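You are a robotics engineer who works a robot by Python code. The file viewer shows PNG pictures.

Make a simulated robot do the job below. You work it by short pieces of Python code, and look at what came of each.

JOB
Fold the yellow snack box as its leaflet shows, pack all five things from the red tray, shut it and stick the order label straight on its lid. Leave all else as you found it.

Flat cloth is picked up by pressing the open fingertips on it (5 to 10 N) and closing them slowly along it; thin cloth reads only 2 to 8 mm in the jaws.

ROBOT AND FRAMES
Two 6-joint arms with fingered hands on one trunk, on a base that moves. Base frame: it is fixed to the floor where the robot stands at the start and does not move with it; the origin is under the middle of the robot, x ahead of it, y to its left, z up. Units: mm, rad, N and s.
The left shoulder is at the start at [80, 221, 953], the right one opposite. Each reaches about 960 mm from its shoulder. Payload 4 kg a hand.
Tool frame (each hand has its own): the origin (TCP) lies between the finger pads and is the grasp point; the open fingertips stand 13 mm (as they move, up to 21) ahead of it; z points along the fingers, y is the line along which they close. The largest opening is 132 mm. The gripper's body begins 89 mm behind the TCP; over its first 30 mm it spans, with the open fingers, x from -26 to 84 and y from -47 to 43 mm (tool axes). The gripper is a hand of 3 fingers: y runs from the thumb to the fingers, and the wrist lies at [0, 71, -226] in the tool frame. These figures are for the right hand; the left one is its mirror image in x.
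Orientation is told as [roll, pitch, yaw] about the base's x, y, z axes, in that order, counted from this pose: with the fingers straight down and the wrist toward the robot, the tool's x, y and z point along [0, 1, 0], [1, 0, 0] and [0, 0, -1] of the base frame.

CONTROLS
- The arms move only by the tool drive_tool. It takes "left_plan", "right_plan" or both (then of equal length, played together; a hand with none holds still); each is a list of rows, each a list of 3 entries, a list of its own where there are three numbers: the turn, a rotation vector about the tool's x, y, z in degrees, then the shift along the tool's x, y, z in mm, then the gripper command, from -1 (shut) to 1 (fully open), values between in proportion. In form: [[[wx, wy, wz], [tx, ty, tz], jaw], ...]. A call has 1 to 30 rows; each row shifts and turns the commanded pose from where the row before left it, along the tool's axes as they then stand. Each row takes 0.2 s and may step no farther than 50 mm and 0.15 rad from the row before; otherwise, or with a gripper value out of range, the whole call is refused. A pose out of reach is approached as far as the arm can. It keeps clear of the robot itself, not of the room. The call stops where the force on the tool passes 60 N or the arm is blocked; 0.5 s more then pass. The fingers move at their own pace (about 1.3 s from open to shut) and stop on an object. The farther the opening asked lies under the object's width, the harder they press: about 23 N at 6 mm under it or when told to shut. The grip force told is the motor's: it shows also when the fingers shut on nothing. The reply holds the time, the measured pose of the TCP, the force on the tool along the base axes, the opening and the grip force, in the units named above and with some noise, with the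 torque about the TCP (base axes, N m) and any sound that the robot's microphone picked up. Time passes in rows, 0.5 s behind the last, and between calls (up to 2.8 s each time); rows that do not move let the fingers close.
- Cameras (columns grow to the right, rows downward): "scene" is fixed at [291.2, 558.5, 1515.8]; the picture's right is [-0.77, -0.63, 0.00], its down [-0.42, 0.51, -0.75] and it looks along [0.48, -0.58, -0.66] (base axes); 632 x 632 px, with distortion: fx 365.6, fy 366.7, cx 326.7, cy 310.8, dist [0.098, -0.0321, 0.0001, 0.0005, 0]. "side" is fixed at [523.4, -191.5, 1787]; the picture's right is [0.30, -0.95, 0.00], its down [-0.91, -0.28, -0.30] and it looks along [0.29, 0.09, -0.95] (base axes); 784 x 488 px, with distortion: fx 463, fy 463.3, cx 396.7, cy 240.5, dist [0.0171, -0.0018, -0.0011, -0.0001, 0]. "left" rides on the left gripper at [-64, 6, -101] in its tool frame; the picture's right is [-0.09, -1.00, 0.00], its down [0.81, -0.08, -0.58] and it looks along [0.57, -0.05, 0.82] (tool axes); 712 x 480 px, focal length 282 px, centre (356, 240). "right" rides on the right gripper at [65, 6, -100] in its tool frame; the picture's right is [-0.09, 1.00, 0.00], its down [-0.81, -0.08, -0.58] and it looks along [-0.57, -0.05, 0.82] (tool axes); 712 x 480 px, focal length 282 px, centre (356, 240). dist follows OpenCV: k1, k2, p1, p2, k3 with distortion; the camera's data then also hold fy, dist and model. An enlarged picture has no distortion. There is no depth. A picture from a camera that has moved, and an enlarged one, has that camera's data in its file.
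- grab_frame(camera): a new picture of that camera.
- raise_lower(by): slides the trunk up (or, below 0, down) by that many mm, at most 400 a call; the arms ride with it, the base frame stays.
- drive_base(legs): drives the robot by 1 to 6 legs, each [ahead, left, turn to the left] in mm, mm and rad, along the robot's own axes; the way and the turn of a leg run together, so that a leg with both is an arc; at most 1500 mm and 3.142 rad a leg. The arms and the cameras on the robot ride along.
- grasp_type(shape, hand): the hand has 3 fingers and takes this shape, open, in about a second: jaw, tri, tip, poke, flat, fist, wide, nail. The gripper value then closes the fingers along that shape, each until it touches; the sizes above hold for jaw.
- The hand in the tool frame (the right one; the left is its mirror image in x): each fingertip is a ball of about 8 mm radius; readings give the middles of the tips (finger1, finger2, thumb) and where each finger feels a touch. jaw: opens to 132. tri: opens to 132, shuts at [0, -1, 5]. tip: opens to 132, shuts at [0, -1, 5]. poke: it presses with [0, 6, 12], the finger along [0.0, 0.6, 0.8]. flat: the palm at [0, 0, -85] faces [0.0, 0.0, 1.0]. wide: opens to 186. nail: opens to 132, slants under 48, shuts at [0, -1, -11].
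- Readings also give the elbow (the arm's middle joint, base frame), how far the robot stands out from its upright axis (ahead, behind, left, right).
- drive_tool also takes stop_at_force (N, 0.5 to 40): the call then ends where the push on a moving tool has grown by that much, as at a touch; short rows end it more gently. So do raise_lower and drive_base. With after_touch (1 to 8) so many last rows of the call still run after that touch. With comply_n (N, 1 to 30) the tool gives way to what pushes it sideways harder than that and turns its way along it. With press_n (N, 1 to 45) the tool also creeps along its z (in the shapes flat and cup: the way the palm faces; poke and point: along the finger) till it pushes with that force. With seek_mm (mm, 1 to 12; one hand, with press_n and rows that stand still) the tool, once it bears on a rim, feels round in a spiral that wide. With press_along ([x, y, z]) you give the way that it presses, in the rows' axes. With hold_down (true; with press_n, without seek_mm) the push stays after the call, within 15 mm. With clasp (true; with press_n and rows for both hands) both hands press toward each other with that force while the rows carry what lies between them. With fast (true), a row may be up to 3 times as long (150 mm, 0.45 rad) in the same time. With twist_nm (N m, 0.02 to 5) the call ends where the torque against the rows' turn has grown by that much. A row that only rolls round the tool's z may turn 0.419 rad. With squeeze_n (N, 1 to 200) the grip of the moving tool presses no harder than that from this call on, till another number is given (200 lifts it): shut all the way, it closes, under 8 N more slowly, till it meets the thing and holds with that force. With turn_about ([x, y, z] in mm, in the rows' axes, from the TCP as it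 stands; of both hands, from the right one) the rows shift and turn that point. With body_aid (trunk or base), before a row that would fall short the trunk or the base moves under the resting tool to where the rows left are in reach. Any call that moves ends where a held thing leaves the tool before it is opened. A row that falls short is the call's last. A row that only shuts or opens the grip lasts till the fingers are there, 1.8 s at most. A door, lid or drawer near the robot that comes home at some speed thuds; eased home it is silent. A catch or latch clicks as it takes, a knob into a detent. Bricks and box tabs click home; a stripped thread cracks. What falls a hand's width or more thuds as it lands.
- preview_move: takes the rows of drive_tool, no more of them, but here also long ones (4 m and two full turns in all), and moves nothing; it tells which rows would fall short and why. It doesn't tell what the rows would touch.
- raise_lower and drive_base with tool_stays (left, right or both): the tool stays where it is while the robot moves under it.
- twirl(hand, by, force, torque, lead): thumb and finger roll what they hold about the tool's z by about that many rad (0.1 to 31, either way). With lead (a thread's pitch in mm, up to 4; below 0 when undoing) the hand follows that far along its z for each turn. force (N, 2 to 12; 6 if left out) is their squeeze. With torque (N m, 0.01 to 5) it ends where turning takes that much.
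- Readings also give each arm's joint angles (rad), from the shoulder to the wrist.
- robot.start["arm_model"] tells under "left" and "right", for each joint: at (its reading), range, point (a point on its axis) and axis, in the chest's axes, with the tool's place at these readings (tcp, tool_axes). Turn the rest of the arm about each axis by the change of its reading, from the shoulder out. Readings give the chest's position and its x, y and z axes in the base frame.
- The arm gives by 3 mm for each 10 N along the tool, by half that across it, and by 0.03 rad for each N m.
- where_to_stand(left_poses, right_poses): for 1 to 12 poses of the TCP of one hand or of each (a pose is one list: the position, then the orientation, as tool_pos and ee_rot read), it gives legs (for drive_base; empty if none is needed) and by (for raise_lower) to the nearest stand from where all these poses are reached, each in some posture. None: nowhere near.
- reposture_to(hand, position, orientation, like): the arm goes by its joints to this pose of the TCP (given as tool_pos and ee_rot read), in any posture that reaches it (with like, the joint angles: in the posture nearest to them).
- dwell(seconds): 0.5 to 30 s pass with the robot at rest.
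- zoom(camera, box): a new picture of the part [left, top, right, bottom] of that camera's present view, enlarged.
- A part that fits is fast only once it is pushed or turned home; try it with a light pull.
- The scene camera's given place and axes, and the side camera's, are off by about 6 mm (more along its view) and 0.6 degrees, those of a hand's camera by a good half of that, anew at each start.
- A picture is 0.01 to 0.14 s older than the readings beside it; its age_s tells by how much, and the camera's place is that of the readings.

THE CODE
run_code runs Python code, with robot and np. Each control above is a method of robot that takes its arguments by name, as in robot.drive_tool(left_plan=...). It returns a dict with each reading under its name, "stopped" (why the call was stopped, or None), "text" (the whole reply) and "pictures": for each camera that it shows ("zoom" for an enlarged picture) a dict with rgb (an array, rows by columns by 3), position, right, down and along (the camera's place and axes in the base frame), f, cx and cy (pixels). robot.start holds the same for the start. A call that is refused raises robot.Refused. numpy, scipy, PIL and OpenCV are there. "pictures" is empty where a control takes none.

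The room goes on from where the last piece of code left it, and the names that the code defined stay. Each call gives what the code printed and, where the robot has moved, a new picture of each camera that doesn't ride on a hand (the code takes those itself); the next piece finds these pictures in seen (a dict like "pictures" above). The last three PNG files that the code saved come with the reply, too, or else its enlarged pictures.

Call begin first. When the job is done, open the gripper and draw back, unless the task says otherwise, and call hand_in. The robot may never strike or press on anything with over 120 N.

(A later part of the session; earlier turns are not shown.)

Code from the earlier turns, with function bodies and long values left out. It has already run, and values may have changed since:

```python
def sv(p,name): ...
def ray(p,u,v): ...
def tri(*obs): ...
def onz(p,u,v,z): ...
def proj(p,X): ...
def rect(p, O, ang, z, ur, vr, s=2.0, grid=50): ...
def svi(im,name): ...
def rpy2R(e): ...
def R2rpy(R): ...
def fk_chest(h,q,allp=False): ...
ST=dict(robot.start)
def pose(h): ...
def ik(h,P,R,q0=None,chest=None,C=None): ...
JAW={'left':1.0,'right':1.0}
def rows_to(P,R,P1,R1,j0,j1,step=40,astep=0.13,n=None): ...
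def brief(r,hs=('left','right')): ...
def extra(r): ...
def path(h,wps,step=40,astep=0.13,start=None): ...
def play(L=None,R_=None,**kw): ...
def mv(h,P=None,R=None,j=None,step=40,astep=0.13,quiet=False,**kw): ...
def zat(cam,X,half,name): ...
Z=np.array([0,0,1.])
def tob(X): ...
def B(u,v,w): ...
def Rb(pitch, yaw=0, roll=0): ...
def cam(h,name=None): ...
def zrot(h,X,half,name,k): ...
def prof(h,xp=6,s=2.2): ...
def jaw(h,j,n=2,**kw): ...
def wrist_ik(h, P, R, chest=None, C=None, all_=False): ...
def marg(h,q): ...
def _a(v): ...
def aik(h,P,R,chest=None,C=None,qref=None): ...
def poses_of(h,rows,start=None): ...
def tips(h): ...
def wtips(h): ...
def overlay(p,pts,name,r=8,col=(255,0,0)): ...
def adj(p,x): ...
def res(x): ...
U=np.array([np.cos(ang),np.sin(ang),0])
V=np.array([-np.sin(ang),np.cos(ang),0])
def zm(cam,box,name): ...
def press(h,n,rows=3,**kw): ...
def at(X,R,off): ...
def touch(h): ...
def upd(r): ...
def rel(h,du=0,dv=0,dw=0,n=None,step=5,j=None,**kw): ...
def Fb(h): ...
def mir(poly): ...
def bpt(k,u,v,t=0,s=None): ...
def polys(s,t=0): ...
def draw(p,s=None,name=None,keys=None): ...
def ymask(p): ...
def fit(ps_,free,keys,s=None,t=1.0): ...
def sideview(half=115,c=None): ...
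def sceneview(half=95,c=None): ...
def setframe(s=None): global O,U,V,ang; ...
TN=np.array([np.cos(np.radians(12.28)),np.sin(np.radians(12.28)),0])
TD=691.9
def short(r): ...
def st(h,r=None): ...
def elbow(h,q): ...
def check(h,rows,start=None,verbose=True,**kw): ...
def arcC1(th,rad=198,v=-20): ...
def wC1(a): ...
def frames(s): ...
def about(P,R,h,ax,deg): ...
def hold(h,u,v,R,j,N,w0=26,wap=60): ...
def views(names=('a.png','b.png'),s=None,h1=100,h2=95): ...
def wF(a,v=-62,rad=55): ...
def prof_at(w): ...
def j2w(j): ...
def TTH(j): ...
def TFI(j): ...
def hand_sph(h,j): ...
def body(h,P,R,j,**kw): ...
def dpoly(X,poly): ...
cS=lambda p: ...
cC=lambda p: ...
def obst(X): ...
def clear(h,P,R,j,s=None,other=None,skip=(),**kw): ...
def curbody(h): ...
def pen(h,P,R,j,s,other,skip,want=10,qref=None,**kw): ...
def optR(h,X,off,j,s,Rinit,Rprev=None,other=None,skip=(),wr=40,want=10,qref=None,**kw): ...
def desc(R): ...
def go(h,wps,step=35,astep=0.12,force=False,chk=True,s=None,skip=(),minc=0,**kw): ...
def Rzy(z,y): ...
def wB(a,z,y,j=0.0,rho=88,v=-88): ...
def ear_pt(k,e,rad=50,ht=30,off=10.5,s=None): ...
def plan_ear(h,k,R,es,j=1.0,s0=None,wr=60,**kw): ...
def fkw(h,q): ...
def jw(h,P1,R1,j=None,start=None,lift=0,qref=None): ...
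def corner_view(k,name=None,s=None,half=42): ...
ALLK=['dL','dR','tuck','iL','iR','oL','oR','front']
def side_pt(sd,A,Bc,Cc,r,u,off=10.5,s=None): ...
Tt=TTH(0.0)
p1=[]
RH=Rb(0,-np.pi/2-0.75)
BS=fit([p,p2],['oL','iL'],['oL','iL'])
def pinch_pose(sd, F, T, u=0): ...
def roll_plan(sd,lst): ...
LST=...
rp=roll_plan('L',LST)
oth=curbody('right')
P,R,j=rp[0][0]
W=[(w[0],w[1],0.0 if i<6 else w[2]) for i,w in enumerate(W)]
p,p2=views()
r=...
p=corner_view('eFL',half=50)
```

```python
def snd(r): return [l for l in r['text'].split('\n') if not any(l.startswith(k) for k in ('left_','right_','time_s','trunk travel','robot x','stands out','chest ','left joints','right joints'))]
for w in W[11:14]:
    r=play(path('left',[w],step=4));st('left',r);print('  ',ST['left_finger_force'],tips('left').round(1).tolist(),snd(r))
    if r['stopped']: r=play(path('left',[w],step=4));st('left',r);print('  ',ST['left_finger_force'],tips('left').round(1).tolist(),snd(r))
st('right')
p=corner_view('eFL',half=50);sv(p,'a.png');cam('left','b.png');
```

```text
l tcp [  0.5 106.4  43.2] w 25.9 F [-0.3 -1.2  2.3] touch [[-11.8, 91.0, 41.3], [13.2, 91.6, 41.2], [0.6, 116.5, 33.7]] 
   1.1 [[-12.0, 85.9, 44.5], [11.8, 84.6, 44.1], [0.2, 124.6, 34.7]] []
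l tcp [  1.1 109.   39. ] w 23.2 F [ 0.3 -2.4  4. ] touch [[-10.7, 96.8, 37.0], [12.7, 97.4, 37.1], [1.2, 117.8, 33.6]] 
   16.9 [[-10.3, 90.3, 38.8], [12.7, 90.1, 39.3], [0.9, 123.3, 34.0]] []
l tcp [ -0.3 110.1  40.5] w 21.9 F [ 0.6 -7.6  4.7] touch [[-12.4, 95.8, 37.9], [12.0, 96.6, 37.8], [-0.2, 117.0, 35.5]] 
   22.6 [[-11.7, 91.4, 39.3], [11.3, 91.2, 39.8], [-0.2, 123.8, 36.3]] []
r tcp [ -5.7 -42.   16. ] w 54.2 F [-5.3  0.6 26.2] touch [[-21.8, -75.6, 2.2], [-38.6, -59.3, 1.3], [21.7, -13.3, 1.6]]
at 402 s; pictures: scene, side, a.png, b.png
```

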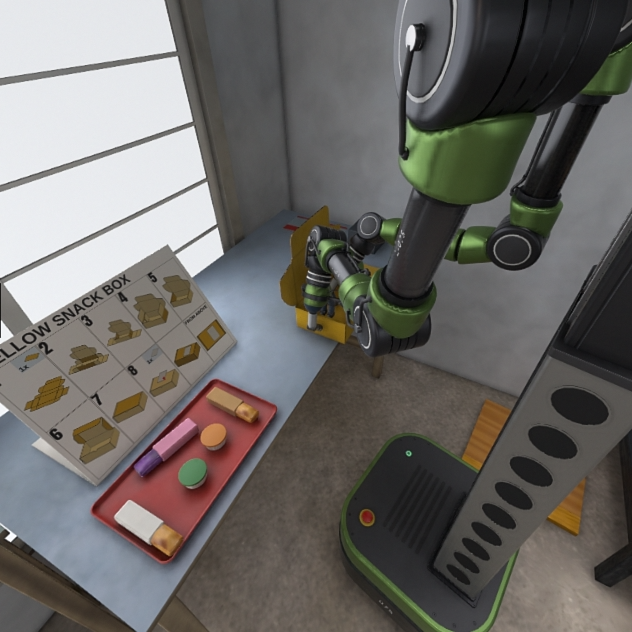

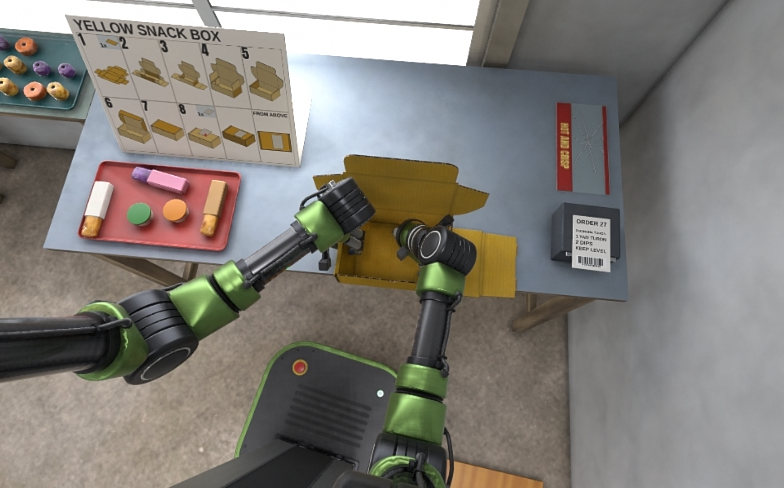

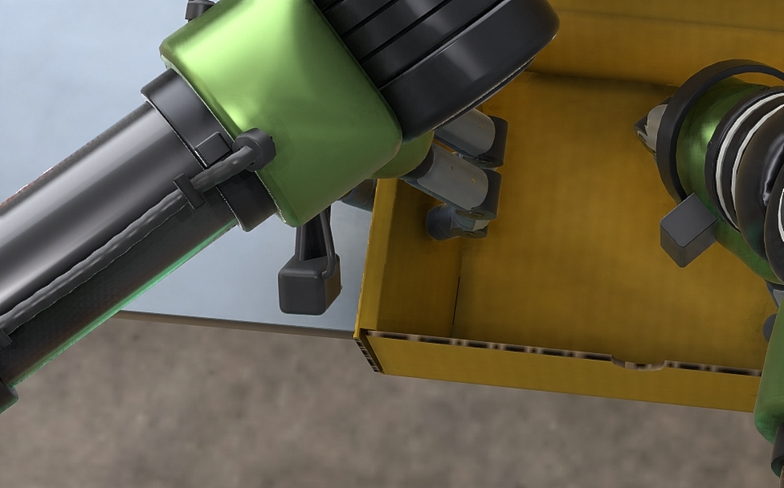

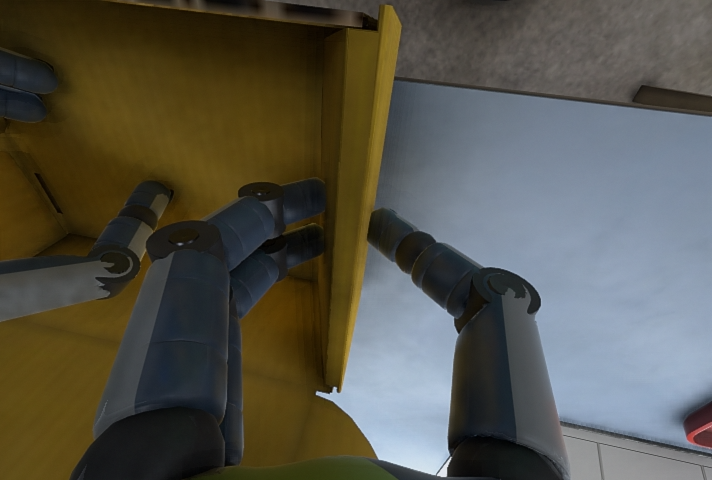

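```python
w=pinch_pose('L',np.array([80,36.]),np.array([127,31.]));r=play(path('left',[w],step=4));st('left',r)
w=pinch_pose('L',np.array([73,21.]),np.array([127,18.]));r=play(path('left',[w],step=5));st('left',r);print(tips('left').round(1).tolist())
for F,T in [((82,19),(127,16)),((90,20),(126,16)),((99,22),(126,16))]:
    w=pinch_pose('L',np.array(F,float),np.array(T,float));r=play(path('left',[w],step=3));st('left',r);print('  ',ST['left_finger_force'],tips('left').round(1).tolist(),snd(r))
p=corner_view('eFL',half=50);sv(p,'a.png');cam('left','b.png');
```

```text
l tcp [  0.1 108.9  35. ] w 29.6 F [ 1.2 -0.6  2.1] touch [[-12.5, 93.5, 31.0], [12.2, 93.2, 30.6], None] 
l tcp [-0.4 98.6 24.6] w 38.1 F [ 0.3 -1.1  0.5] touch [[-10.9, 78.2, 17.3], [12.1, 78.0, 17.9], None] 
[[-12.2, 71.6, 21.2], [11.4, 71.5, 21.1], [-0.4, 125.9, 19.3]]
l tcp [ -0.6 105.8  20.2] w 30.0 F [-1.6  0.5 -0.1] touch [[-12.7, 91.6, 15.9], [11.8, 92.1, 16.1], [-0.6, 118.8, 18.0]] 
   13.2 [[-12.8, 85.8, 16.8], [11.4, 85.1, 17.1], [-1.0, 124.8, 17.2]] []
l tcp [  1.6 108.   20.8] w 23.1 F [-0.8  2.4 -6.6] touch [[-10.5, 98.1, 18.4], [14.7, 99.1, 17.8], [1.8, 116.6, 17.7]] 
   19.3 [[-10.1, 93.3, 19.5], [13.5, 93.3, 19.4], [1.8, 122.7, 18.0]] []
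l tcp [ -0.7 112.   21. ] w 15.9 F [ 2.1  2.1 -8.9] touch [[-12.6, 106.7, 20.1], [11.2, 106.8, 20.7], [-1.3, 116.8, 18.1]] 
   21.6 [[-13.2, 101.6, 20.2], [11.6, 102.0, 20.0], [-0.0, 123.1, 17.9]] []
at 408 s; pictures: scene, side, a.png, b.png
```

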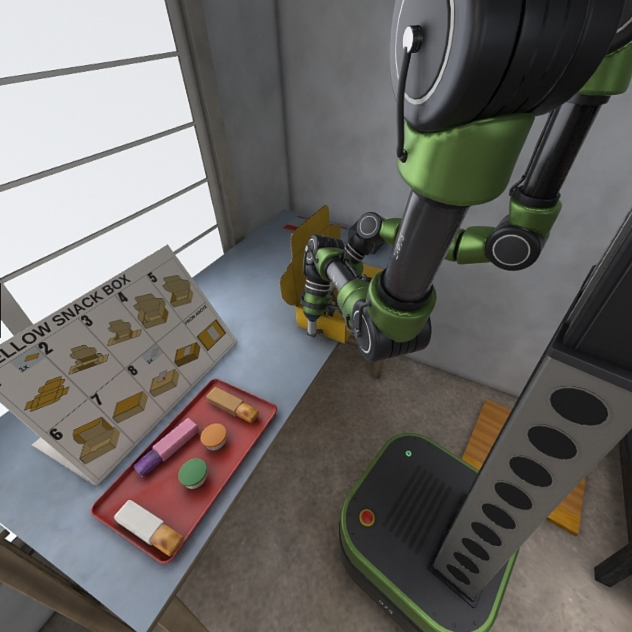

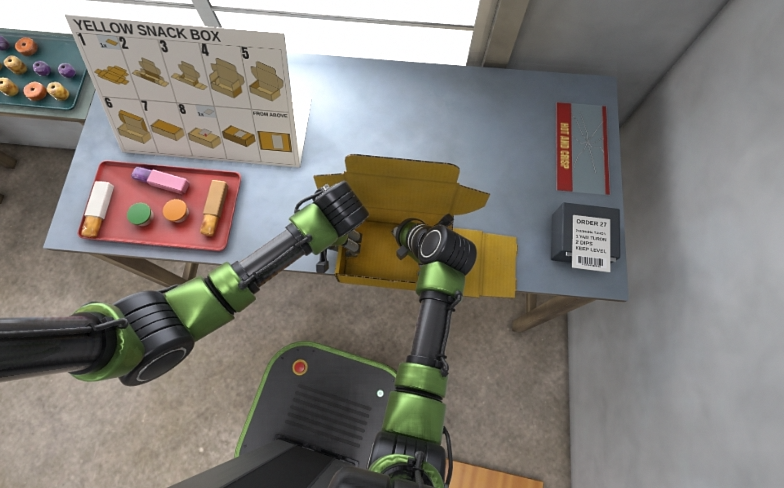

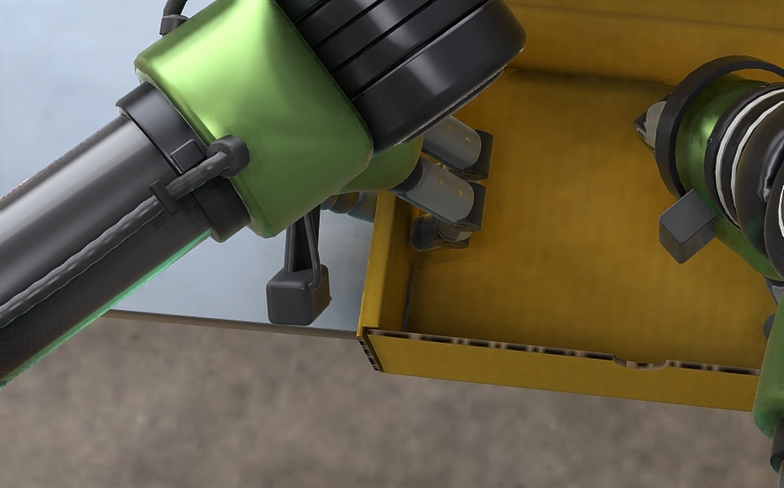

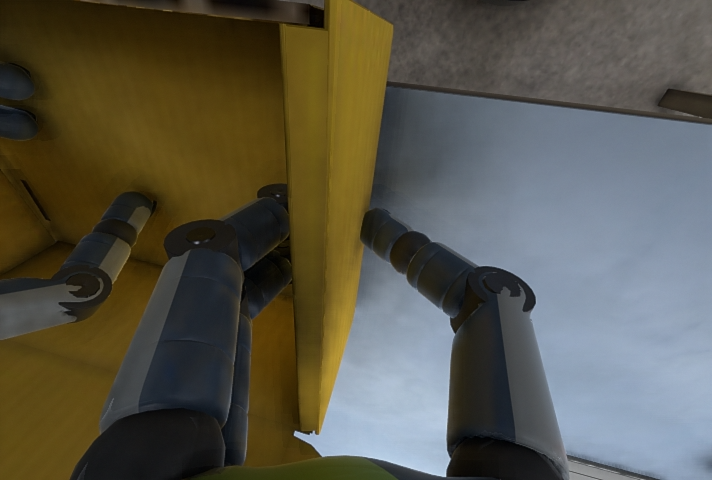

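```python
r=rel('left',dv=1.5,dw=-1.5,n=3,j=-1);st('left',r);print('  ',ST['left_finger_force'],tips('left').round(1).tolist(),snd(r))
r=rel('left',dv=0.5,dw=-3,n=3,j=-1);st('left',r);print('  ',ST['left_finger_force'],tips('left').round(1).tolist(),snd(r))
r=upd(robot.dwell(seconds=2));print(r['text'])
p=corner_view('eFL',half=42);sv(p,'a.png');cam('left','b.png');
```

```text
l tcp [  0.5 111.6  21.6] w 12.1 F [ 1.2 -0.7 -7.2] touch [[-11.7, 106.5, 19.9], [12.4, 106.2, 20.1], [0.2, 116.2, 17.8]] 
   23.2 [[-11.9, 101.1, 20.3], [13.1, 100.9, 20.7], [0.3, 121.6, 17.2]] []
l tcp [ -0.  113.9  21. ] w 10.5 F [ 2.4 -1.2  0.6] touch [[-12.4, 108.0, 19.0], [12.2, 107.5, 19.0], [-0.2, 117.4, 16.6]] 
   23.1 [[-12.5, 102.1, 19.3], [11.8, 102.2, 19.1], [-0.0, 122.2, 17.1]] []
time_s: 412.6
left_tool_pos: [760.6, 5.7, 822.1]
left_ee_rot: [0.005, -0.222, -1.373]
left_force: [2.9, -0.5, 1.2]
left_mean force: [2.51, -0.89, 0.16]
left_wrist_torque: [0.06, -0.03, -0.01]
left_width: 10.4
left_finger_force: 23.3
left_shape: jaw
left_fingertips: [[-12.4, 11.2, 4.2], [11.9, 11.0, 4.5], [0.0, -8.9, 2.0]]
left_touch: [[-11.6, 6.0, 2.5], [12.0, 6.1, 3.6], [0.3, -3.7, 3.3]]
left_joint angles: [-0.572, 0.103, 0.0, 1.389, -0.353, -1.819, -0.836]
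left_elbow: [478.6, 170.0, 1121.2]
right_tool_pos: [786.5, -147.8, 818.3]
right_ee_rot: [0.0, -0.002, -2.127]
right_force: [-5.3, -1.5, 25.8]
right_mean force: [-4.33, -1.05, 26.16]
right_still pressing with: 25
right_wrist_torque: [-0.12, 0.16, 0.03]
right_width: 54.3
right_finger_force: 0.1
right_shape: jaw
right_fingertips: [[11.8, 34.9, 5.2], [-12.8, 35.8, 4.6], [-0.7, -36.3, 4.0]]
right_touch: [[11.1, 34.3, 13.4], [-11.1, 35.8, 14.1], [0.4, -39.6, 13.6]]
right_joint angles: [-0.075, -0.105, 0.0, 1.578, 0.616, -1.098, 2.025]
right_elbow: [415.3, -234.2, 1116.9]
trunk travel left (down, up): [-744.0, 96.0]
robot x, y, heading: [337.0, -15.7, 0.009]
stands out: [528.0, 290.0, 320.0, 298.0]
chest position: [334.5, -14.0, 1490.5]
chest axes: [[1.0, 0.0066, 0.0004], [-0.0066, 1.0, 0.0], [-0.0004, 0.0, 1.0]]
at 413 s; pictures: scene, side, a.png, b.png
```

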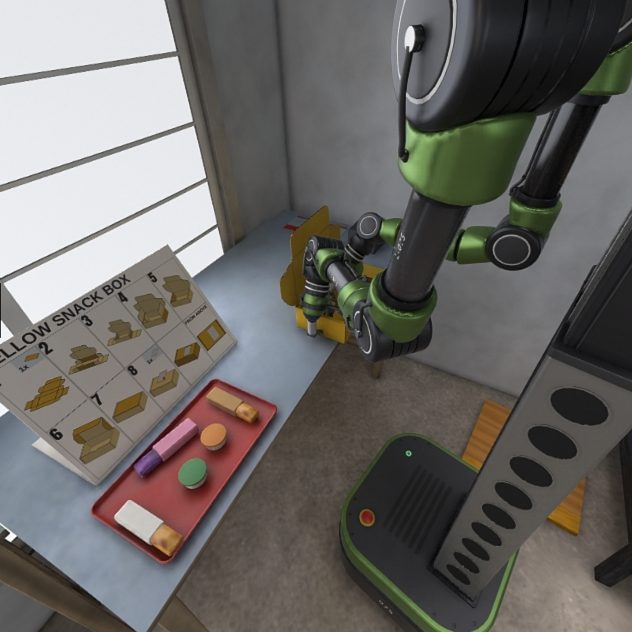

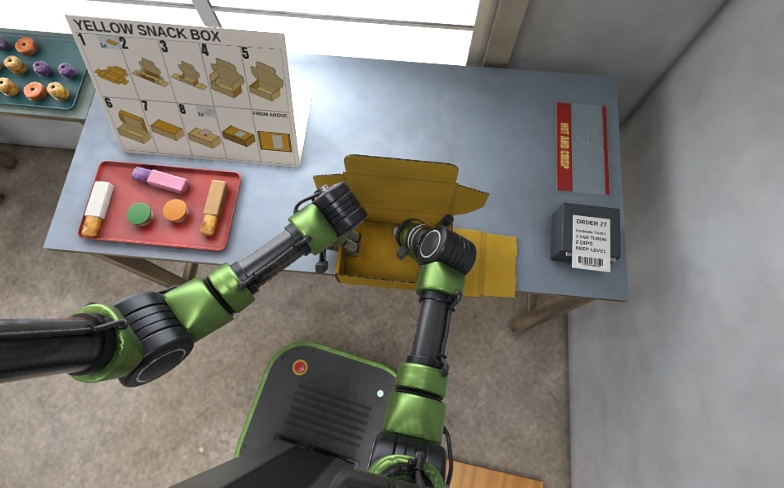

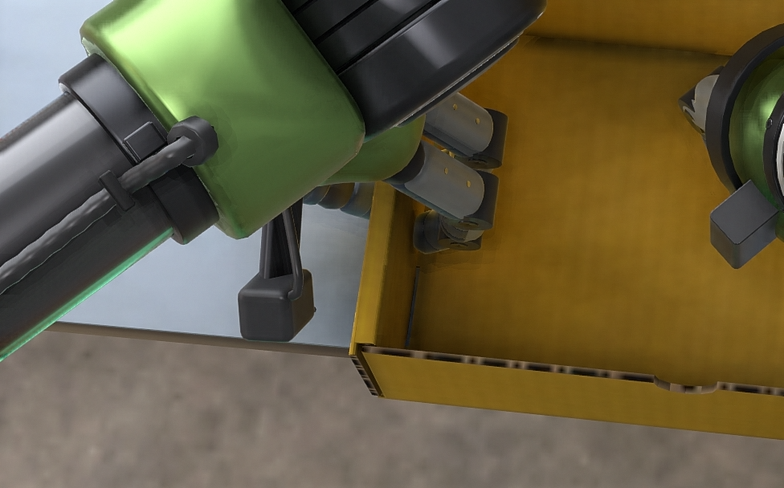

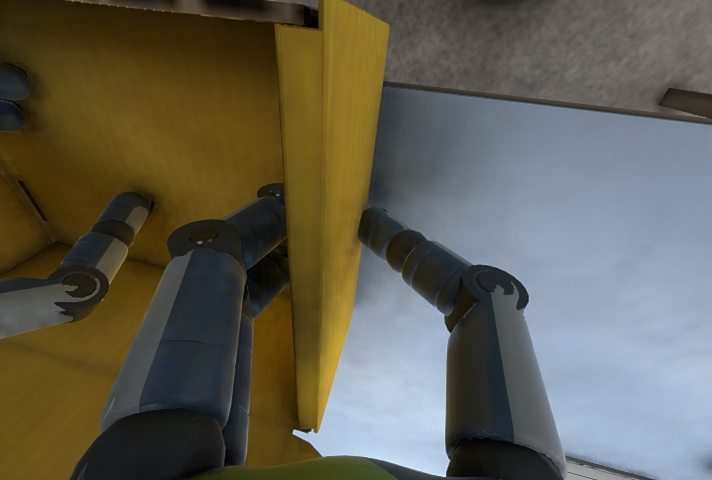

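```python
zm('left',[250,0,400,100],'a.png');zm('side',[322,248,387,288],'b.png');zm('scene',[285,290,365,370],'c.png');
```

```text
at 413 s; pictures: a.png, b.png, c.png
```

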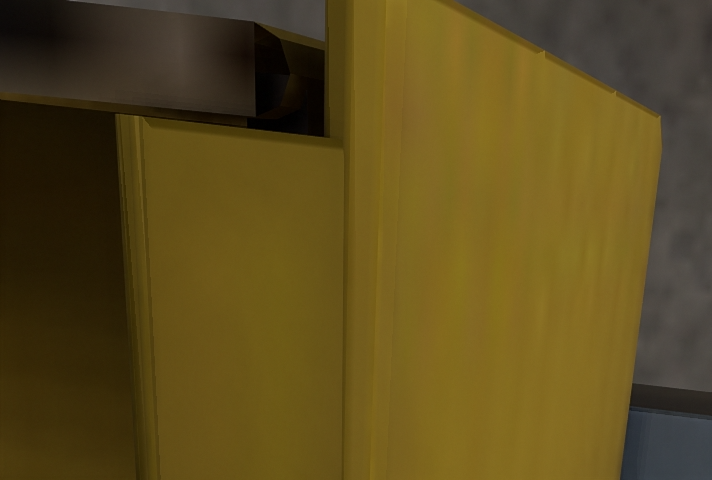

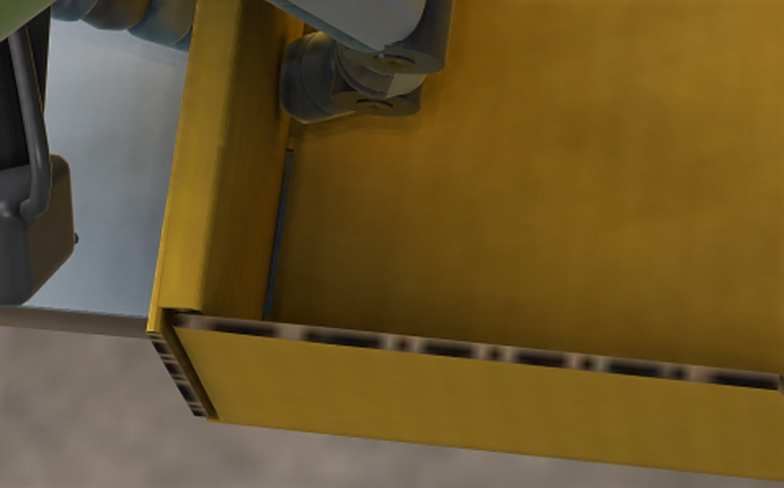

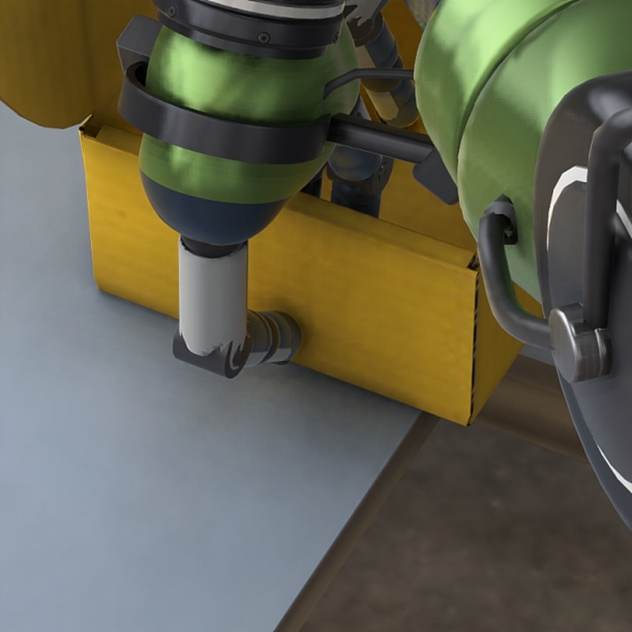

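```python
for k in range(2):
    P,R=pose('left');P2,R2=about(P,R,B(0,122,17),U,3)
    r=play(path('left',[(P2-Z*2,R2,-1)],step=1));st('left',r);print('  ',ST['left_finger_force'],tips('left').round(1).tolist(),snd(r))
zm('left',[220,0,400,120],'a.png');zm('side',[322,248,387,288],'b.png');
```

```text
l tcp [ -0.1 113.4  20.8] w 10.5 F [1.5 2.  4.2] touch [[-11.5, 107.3, 18.5], [11.7, 108.4, 18.2], [-0.5, 116.4, 17.2]] 
   23.1 [[-11.8, 103.2, 18.0], [11.9, 101.9, 18.3], [-0.1, 121.9, 17.3]] []
l tcp [  0.2 113.   20.4] w 10.8 F [ 3.2  3.2 11.6] touch [[-10.4, 108.1, 17.4], [13.1, 107.5, 17.5], [0.3, 116.6, 17.6]] 
   22.7 [[-11.6, 102.9, 17.0], [12.0, 102.2, 18.6], [0.2, 121.6, 17.3]] []
at 415 s; pictures: scene, side, a.png, b.png
```

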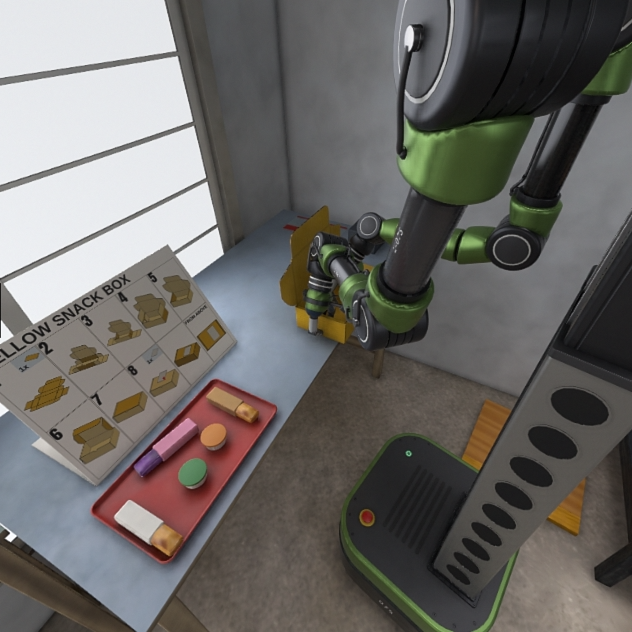

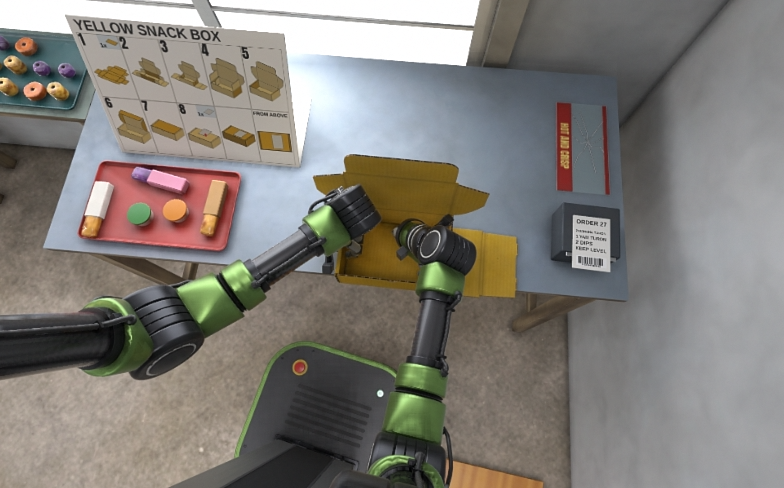

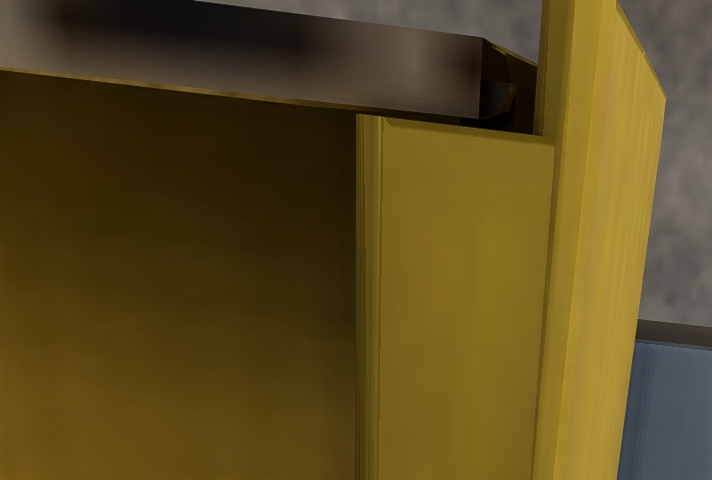

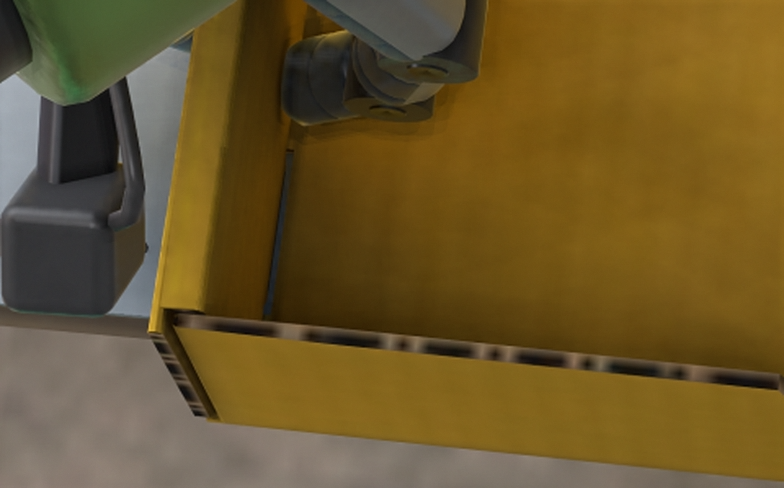

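```python
print([k for k in r.keys() if not k.startswith(('left_','right_'))])
r=rel('left',dw=2,dv=-1,n=2,j=-1);st('left',r)
for j in(-0.72,-0.55):
    r=jaw('left',j,3);st('left',r);print(snd(r))
r=upd(robot.dwell(seconds=2));st('left',r);print(snd(r))
zm('side',[322,248,387,288],'b.png');cam('left','a.png');
```

```text
['stopped', 'text', 'time_s', "left joints allow a turn about the tool's z of", 'trunk travel left (down, up)', 'robot x, y, heading', 'stands out', 'chest position', 'chest axes', 'pictures']
l tcp [  0.2 113.   20.7] w 10.7 F [2.7 2.2 6.9] touch [[-10.9, 108.3, 19.1], [11.9, 108.2, 19.2], [0.1, 117.0, 17.6]] 
l tcp [ -0.6 112.2  20.7] w 18.3 F [-0.8  0.7  1.2] touch [] heard: click, click
['heard: click, click']
l tcp [ -0.5 112.3  20.6] w 29.9 F [ 0.7  0.1 -0.5] touch [] 
[]
l tcp [ -0.5 112.4  20.5] w 29.9 F [-0.8  0.3 -1.5] touch [] 
[]
at 421 s; pictures: scene, side, b.png, a.png
```

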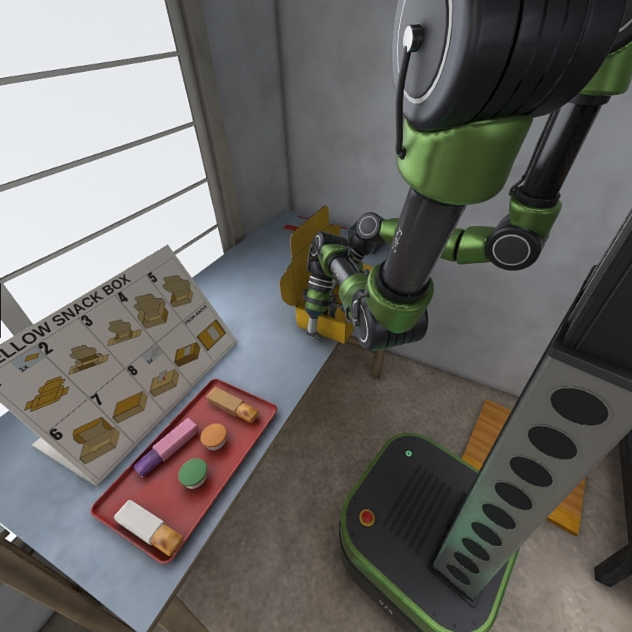

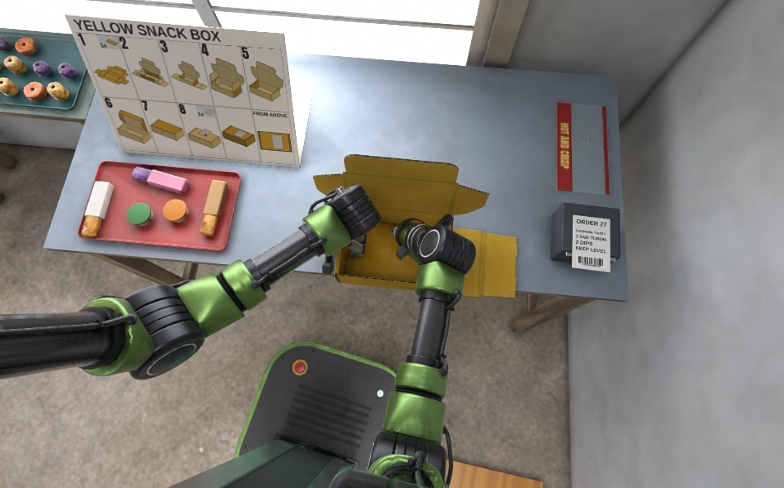

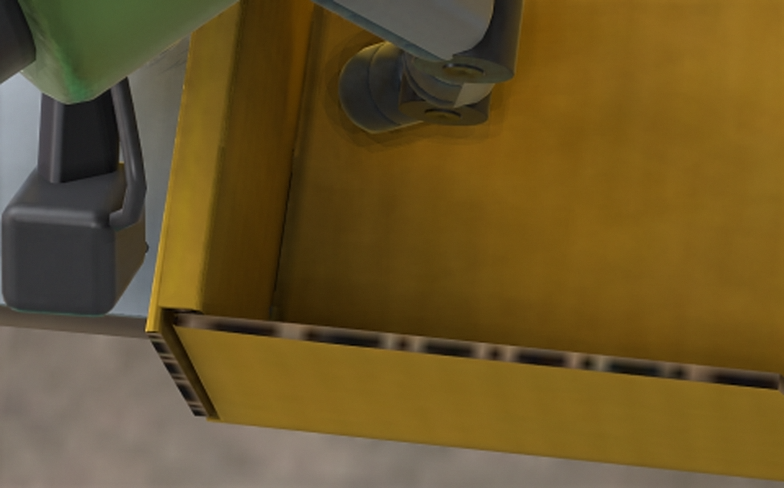

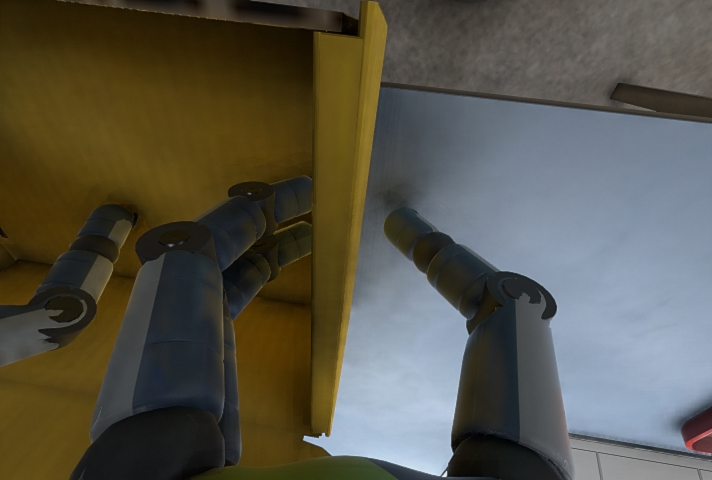

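```python
BS.update(oL=90,sL=90,iL=90,eFL=90,eBL=90)
P,R=pose('left');R2=Rb(-0.45,-np.pi/2)
go('left',[(P+Z*40,R,-0.4),(B(0,112,105),R2),(B(-30,200,130),Rb(-0.7,-1.0))],step=20,minc=-1)
rel('right',dw=15,step=8)
P,R=pose('right');j=0.0;Rs=Rb(-1.25,0.45);Tt=TTH(0.0)
go('right',[(B(-8,-42,110),R),(B(-20,-190,120),R)],step=30)
go('right',jw('right',at(B(-95,-242,70),Rs,Tt),Rs,j=0.0),step=40,astep=0.14)
RL=Rb(0,np.pi/2+0.65)
go('left',jw('left',B(-15,200,125),RL,j=-0.17)+[(B(-8,42,110),RL),(B(-3,40,40),RL)],step=40,astep=0.14)
hold('left',-3,40,RL,-0.17,25,wap=32)
p,p2=views(None,h1=110);ALLK=['dL','dR','tuck','oL','iR','oR','front'];BS=fit([p,p2],['x','y','th','back'],ALLK);setframe();draw(p,name='a.png');print(TD-B(0,-240,0)@TN)
```

```text
l tcp [-32.4 200.1 128.5] w 40.0 F [0.2 0.3 0.1] touch [] 
   margin 0.02 ((12.4, 'ttip', 'oL'), 3, 11)
r tcp [ -15.9 -190.5  121. ] w 53.3 F [ 0.2 -0.5  0.1] touch [] 
   margin 0.42 ((8.8, 'fmid', 'front'), 0, 8)
r tcp [ -89.5 -238.6  110.7] w 66.0 F [-0.6 -0.5  0.4] touch [] 
   margin 0.42 ((42.0, 'ftip', 'label'), 12, 36)
left margin -0.05 jump 0.12 elbow 236 (37, [-0.65, -0.02, 0.0, 1.76, 0.06, -1.04, 3.06])
Traceback (most recent call last):
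  File "code82", line 10, in <module>
    go('left',jw('left',B(-15,200,125),RL,j=-0.17)+[(B(-8,42,110),RL),(B(-3,40,40),RL)],step=40,astep=0.14)
    ~~^^^^^^^^^^^^^^^^^^^^^^^^^^^^^^^^^^^^^^^^^^^^^^^^^^^^^^^^^^^^^^^^^^^^^^^^^^^^^^^^^^^^^^^^^^^^^^^^^^^^^
  File "code46", line 11, in go
    check(h,rows);raise Exception(f'not run: margin {m} worst {worst}')
                  ^^^^^^^^^^^^^^^^^^^^^^^^^^^^^^^^^^^^^^^^^^^^^^^^^^^^^
Exception: not run: margin -0.054914058239021735 worst ((3.0, 'fprox', 'iL'), 39, 40)
at 435 s; pictures: scene, side
```

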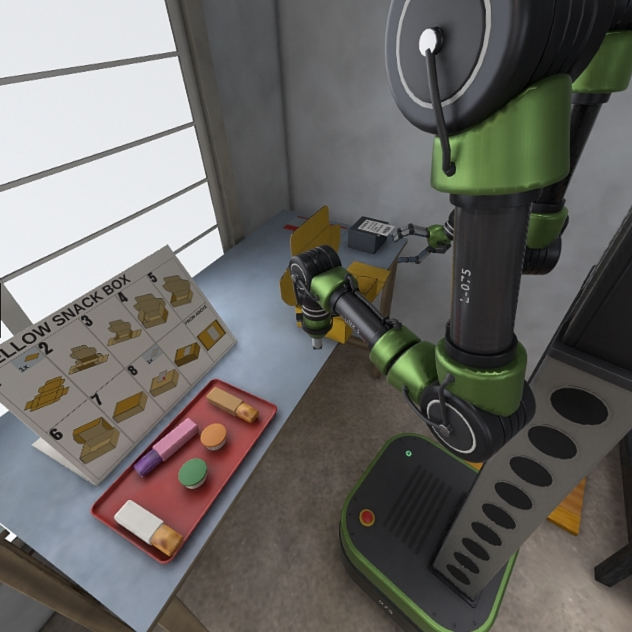

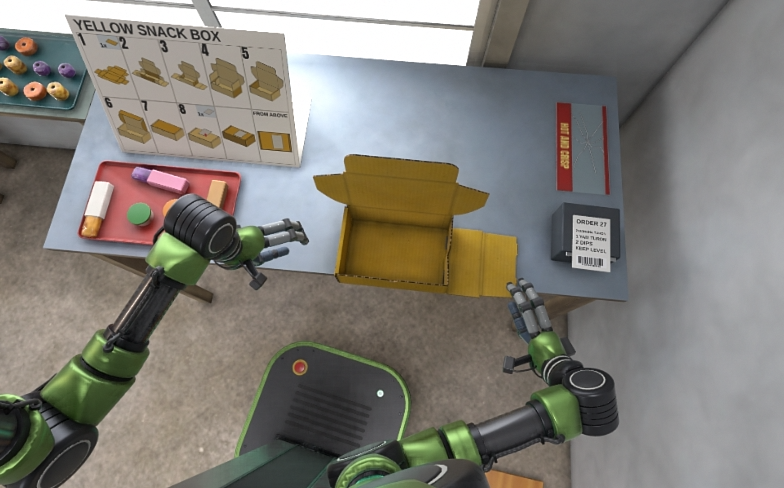

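```python
RL=Rb(0,np.pi/2+0.35)
go('left',jw('left',B(-15,200,125),RL,j=-0.4)+[(B(-8,34,110),RL),(B(-5,34,40),RL)],step=40,astep=0.14)
hold('left',-5,34,RL,-0.4,25,wap=32)
p,p2=views(None,h1=110);ALLK=['dL','dR','tuck','oL','iR','oR','front'];BS=fit([p,p2],['x','y','th','back'],ALLK);setframe();draw(p,name='a.png');print(TD-B(0,-240,0)@TN)
go('right',[(at(B(-100,-242,-22),Rs,Tt),Rs),(at(B(-63,-242,-22),Rs,Tt),Rs)],step=25,minc=-2);print(tips('right'))
zrot('right',B(-62,-242,-5),70,'b.png',1);
```

```text
l tcp [-6.  35.1 42.8] w 40.0 F [-0.8 -0.4  0.1] touch [] 
   margin 0.28 ((6.6, 'cam', 'lid'), 36, 37)
left margin 0.41 jump 0.05 elbow 237 (0, [-0.61, 0.03, 0.0, 1.48, 0.35, -0.88, 2.59])
l tcp [-4.3 31.2 14.9] w 41.1 F [-0.6  5.9 24.4] touch [[-4.4, 59.3, 2.4], [-25.6, 50.8, 1.9], [4.3, 6.7, 2.0]] 
{'x': 784.8, 'y': -105.5, 'th': 11.4, 'back': 85.5} inl 0.78
-48.71225438634531
r tcp [ -53.7 -238.6   21.1] w 66.0 F [-0.1 -0.3  0.4] touch [] 
   margin 0.56 ((4.5, 'ttip', 'table'), 5, 6)
[[ -42.47 -219.57   58.18]
 [ -31.96 -240.37   58.9 ]
 [ -61.77 -242.18  -20.55]]
at 451 s; pictures: scene, side, a.png, b.png
```

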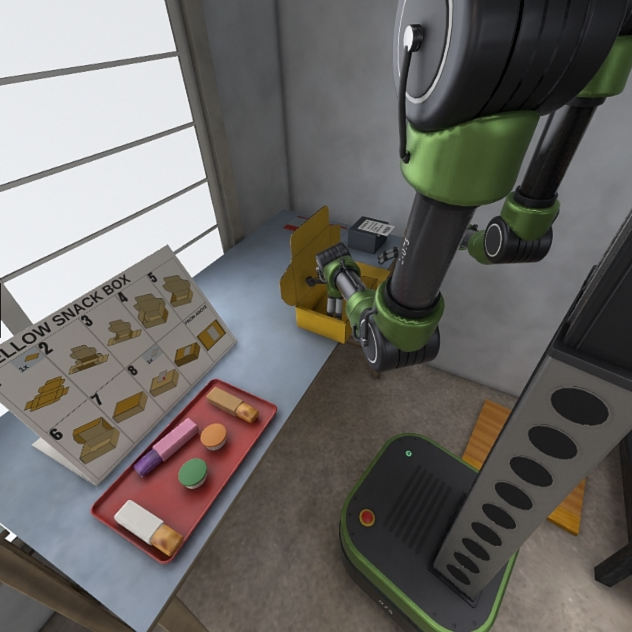

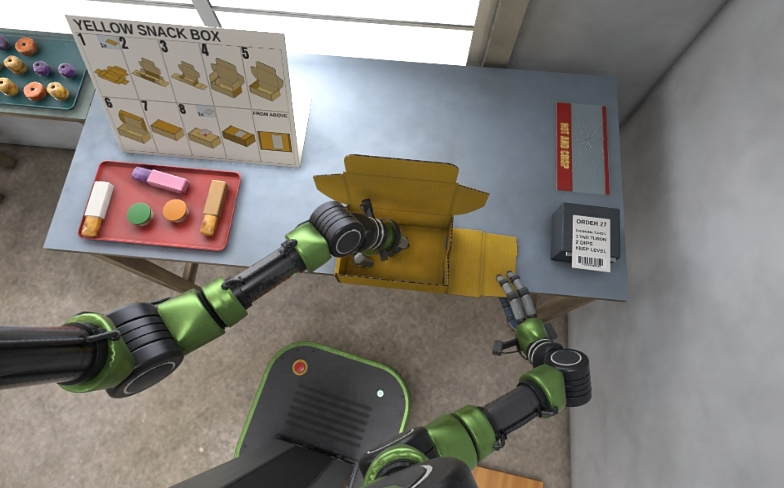

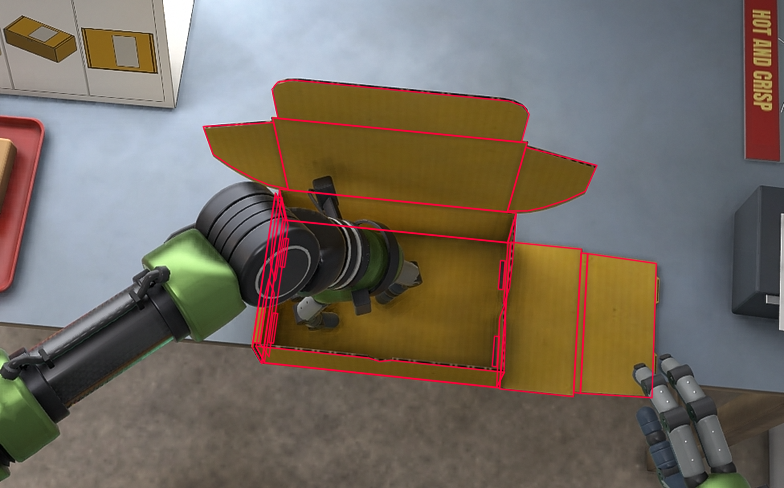

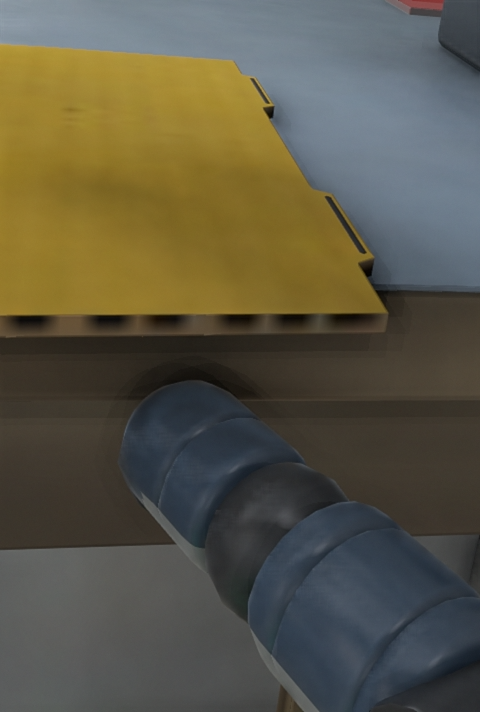

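```python
p1=[];oth=curbody('left')
for A,ph,yw,u in [(25,4,0.45,-45),(40,4,0.7,-35),(55,4,0.95,-25),(70,5,1.2,-15),(82,6,1.35,-10),(90,8,1.45,-5),(90,25,1.5,-5)]:
    X,s=side_pt('R',A,ph/2,ph/2,47,u);R=Rb(-1.25,yw);P=at(X,R,Tt);p1.append((P,R,0.0))
    print(A,aik('right',P,R),clear('right',P,R,0.0,s,other=oth,skip=[('ttip','iR'),('*','sR')])[:3])
LSTR=[(55,2,42,None)]+LST[1:12]
rp=roll_plan('R',LSTR)
for (P,R,j),s,k in rp:
    q=aik('right',P,R);c=clear('right',P,R,j,s,other=oth,skip=[('ftip','iR'),('ttip','oR'),('*','eFR'),('*','eBR')])
    print(k,round(j2w(j)),round(marg('right',q),2),c[:2],[x for x in c if x[2] in('label','disp','other')][:1],clear('left',*pose('left'),JAW['left'],s,skip=[('*','base'),('*','table'),('*','lid'),('*','iL'),('*','eFL'),('*','sL'),('*','oL')])[:1])
go('right',[(at(B(-62,-240,-8),Rs,Tt),Rs),(at(B(-61,-240,8),Rs,Tt),Rs),(at(B(-52,-238,20),Rs,Tt),Rs),p1[0]],step=6,chk=False)
```

```text
25 [ 0.77 -0.15  0.    1.58  0.55 -1.37 -1.51] [(4.0, 'tmid', 'iR'), (16.3, 'tprox', 'iR'), (39.0, 'tmid', 'table')]
40 [ 0.73 -0.07  0.    1.58  0.55 -1.55 -1.64] [(6.6, 'tmid', 'iR'), (18.2, 'tprox', 'iR'), (44.1, 'ttip', 'oR')]
55 [ 0.65  0.02  0.    1.56  0.54 -1.69 -1.76] [(9.4, 'tmid', 'iR'), (31.3, 'tprox', 'iR'), (44.1, 'ttip', 'oR')]
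70 [ 0.55  0.09  0.    1.52  0.52 -1.8  -1.87] [(11.5, 'tmid', 'iR'), (39.8, 'tprox', 'iR'), (44.4, 'ttip', 'oR')]
82 [ 0.47  0.13  0.    1.5   0.51 -1.85 -1.92] [(12.2, 'tmid', 'iR'), (42.3, 'tprox', 'iR'), (44.8, 'ttip', 'oR')]
90 [ 0.41  0.15  0.    1.47  0.51 -1.86 -1.96] [(12.1, 'tmid', 'iR'), (42.0, 'tprox', 'iR'), (45.1, 'ttip', 'oR')]
90 [ 0.37  0.15  0.    1.47  0.5  -1.87 -1.97] [(10.8, 'tmid', 'iR'), (37.1, 'tprox', 'iR'), (41.6, 'tmid', 'oR')]
(55, 2) 66 0.48 [(-8.3, 'fmid', 'iR'), (1.3, 'palm', 'disp')] [(1.3, 'palm', 'disp')] [(21.8, 'fprox', 'eBL')]
(65, 5) 66 0.42 [(-4.2, 'fmid', 'iR'), (19.0, 'fprox', 'iR')] [(19.1, 'palm', 'disp')] [(21.8, 'fprox', 'eBL')]
(80, 8) 66 0.36 [(1.6, 'fmid', 'iR'), (27.7, 'fprox', 'iR')] [(46.4, 'palm', 'disp')] [(21.8, 'fprox', 'eBL')]
(90, 12) 67 0.36 [(7.4, 'fmid', 'iR'), (28.8, 'tprox', 'table')] [(58.9, 'palm', 'disp')] [(21.8, 'fprox', 'eBL')]
(90, 30) 65 0.36 [(12.3, 'fmid', 'iR'), (15.1, 'tmid', 'oR')] [(69.0, 'palm', 'disp')] [(21.8, 'fprox', 'eBL')]
(90, 50) 64 0.37 [(14.1, 'tmid', 'oR'), (14.2, 'fmid', 'iR')] [(63.9, 'fmid', 'other')] [(21.8, 'fprox', 'eBL')]
(90, 70) 61 0.4 [(13.8, 'tmid', 'oR'), (15.5, 'fmid', 'iR')] [(50.2, 'fmid', 'other')] [(21.8, 'fprox', 'eBL')]
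(90, 90) 56 0.42 [(13.0, 'tmid', 'oR'), (16.6, 'fmid', 'iR')] [(40.0, 'ftip', 'other')] [(19.3, 'tprox', 'iR')]
(90, 110) 51 0.45 [(12.3, 'tmid', 'oR'), (17.7, 'fmid', 'iR')] [(29.0, 'fmid', 'other')] [(12.5, 'tprox', 'iR')]
(90, 125) 45 0.47 [(11.9, 'tmid', 'oR'), (18.5, 'fmid', 'iR')] [(24.0, 'fmid', 'other')] [(21.8, 'fprox', 'eBL')]
(90, 140) 37 0.48 [(11.7, 'tmid', 'oR'), (19.2, 'fmid', 'iR')] [(22.3, 'fmid', 'other')] [(21.8, 'fprox', 'eBL')]
(90, 155) 27 0.49 [(11.6, 'tmid', 'oR'), (19.2, 'fmid', 'iR')] [(27.0, 'fmid', 'other')] [(21.8, 'fprox', 'eBL')]
r tcp [ -35.9 -228.7   88.8] w 66.2 F [-0.5  0.1 -1.3] touch [None, None, [-44.3, -228.3, 54.0]] 
   margin 0.64 None
at 454 s; pictures: scene, side
```

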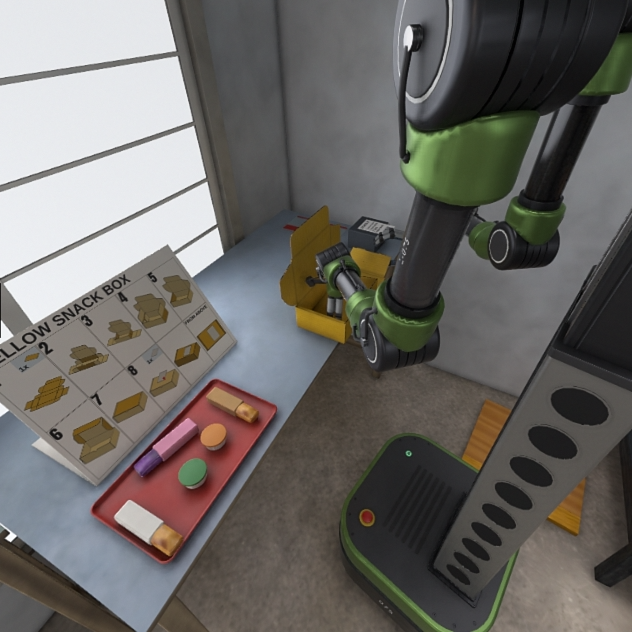

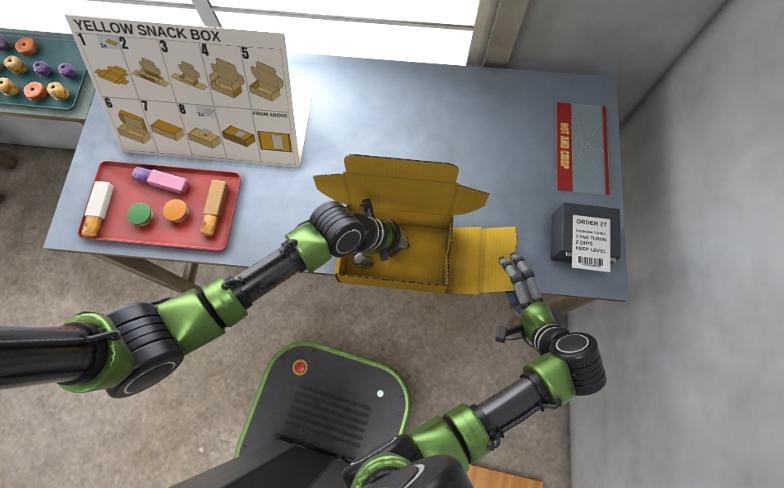

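```python
go('right',p1[1:],step=10,chk=False);r=upd(robot.dwell(seconds=3))
R=Rb(-1.15,np.pi/2)
go('right',[p1[5],(at(B(0,-165,115),R,Tt),R),(at(B(0,-225,90),R,Tt),R)],step=15,chk=False)
BS.update(oR=62,sR=1,iR=1);p,p2=views(None);BS=fit([p,p2],['oR','iR'],['oR','iR']);draw(p,name='a.png')
P,R,j=rp[1][0]
go('right',[(P-V*30+Z*28,R,0.0),(P-V*20+Z*10,R,0.0)],step=12,minc=-3)
print([x for x in clear('right',*pose('right'),0.0) if x[2] in('label','disp')][:2]);cam('right','b.png');
```

```text
r tcp [ -2.7 -94.3 169.4] w 65.8 F [ 0.2 -2.2 -0.3] touch [None, None, [-8.1, -94.7, 120.9]] 
   margin 0.14 None
r tcp [   0.4 -211.3  127.6] w 66.3 F [-0.7 -0.3  1.3] touch [] 
   margin 0.14 None
{'oR': 63.7, 'iR': 2.4} inl 0.82
r tcp [   1.  -212.1   83.8] w 66.3 F [-0.1  0.  -0.4] touch [] 
   margin 0.28 ((7.8, 'fmid', 'iR'), 4, 5)
[(22.1, 'palm', 'disp'), (24.5, 'palm', 'label')]
at 465 s; pictures: scene, side, a.png, b.png
```

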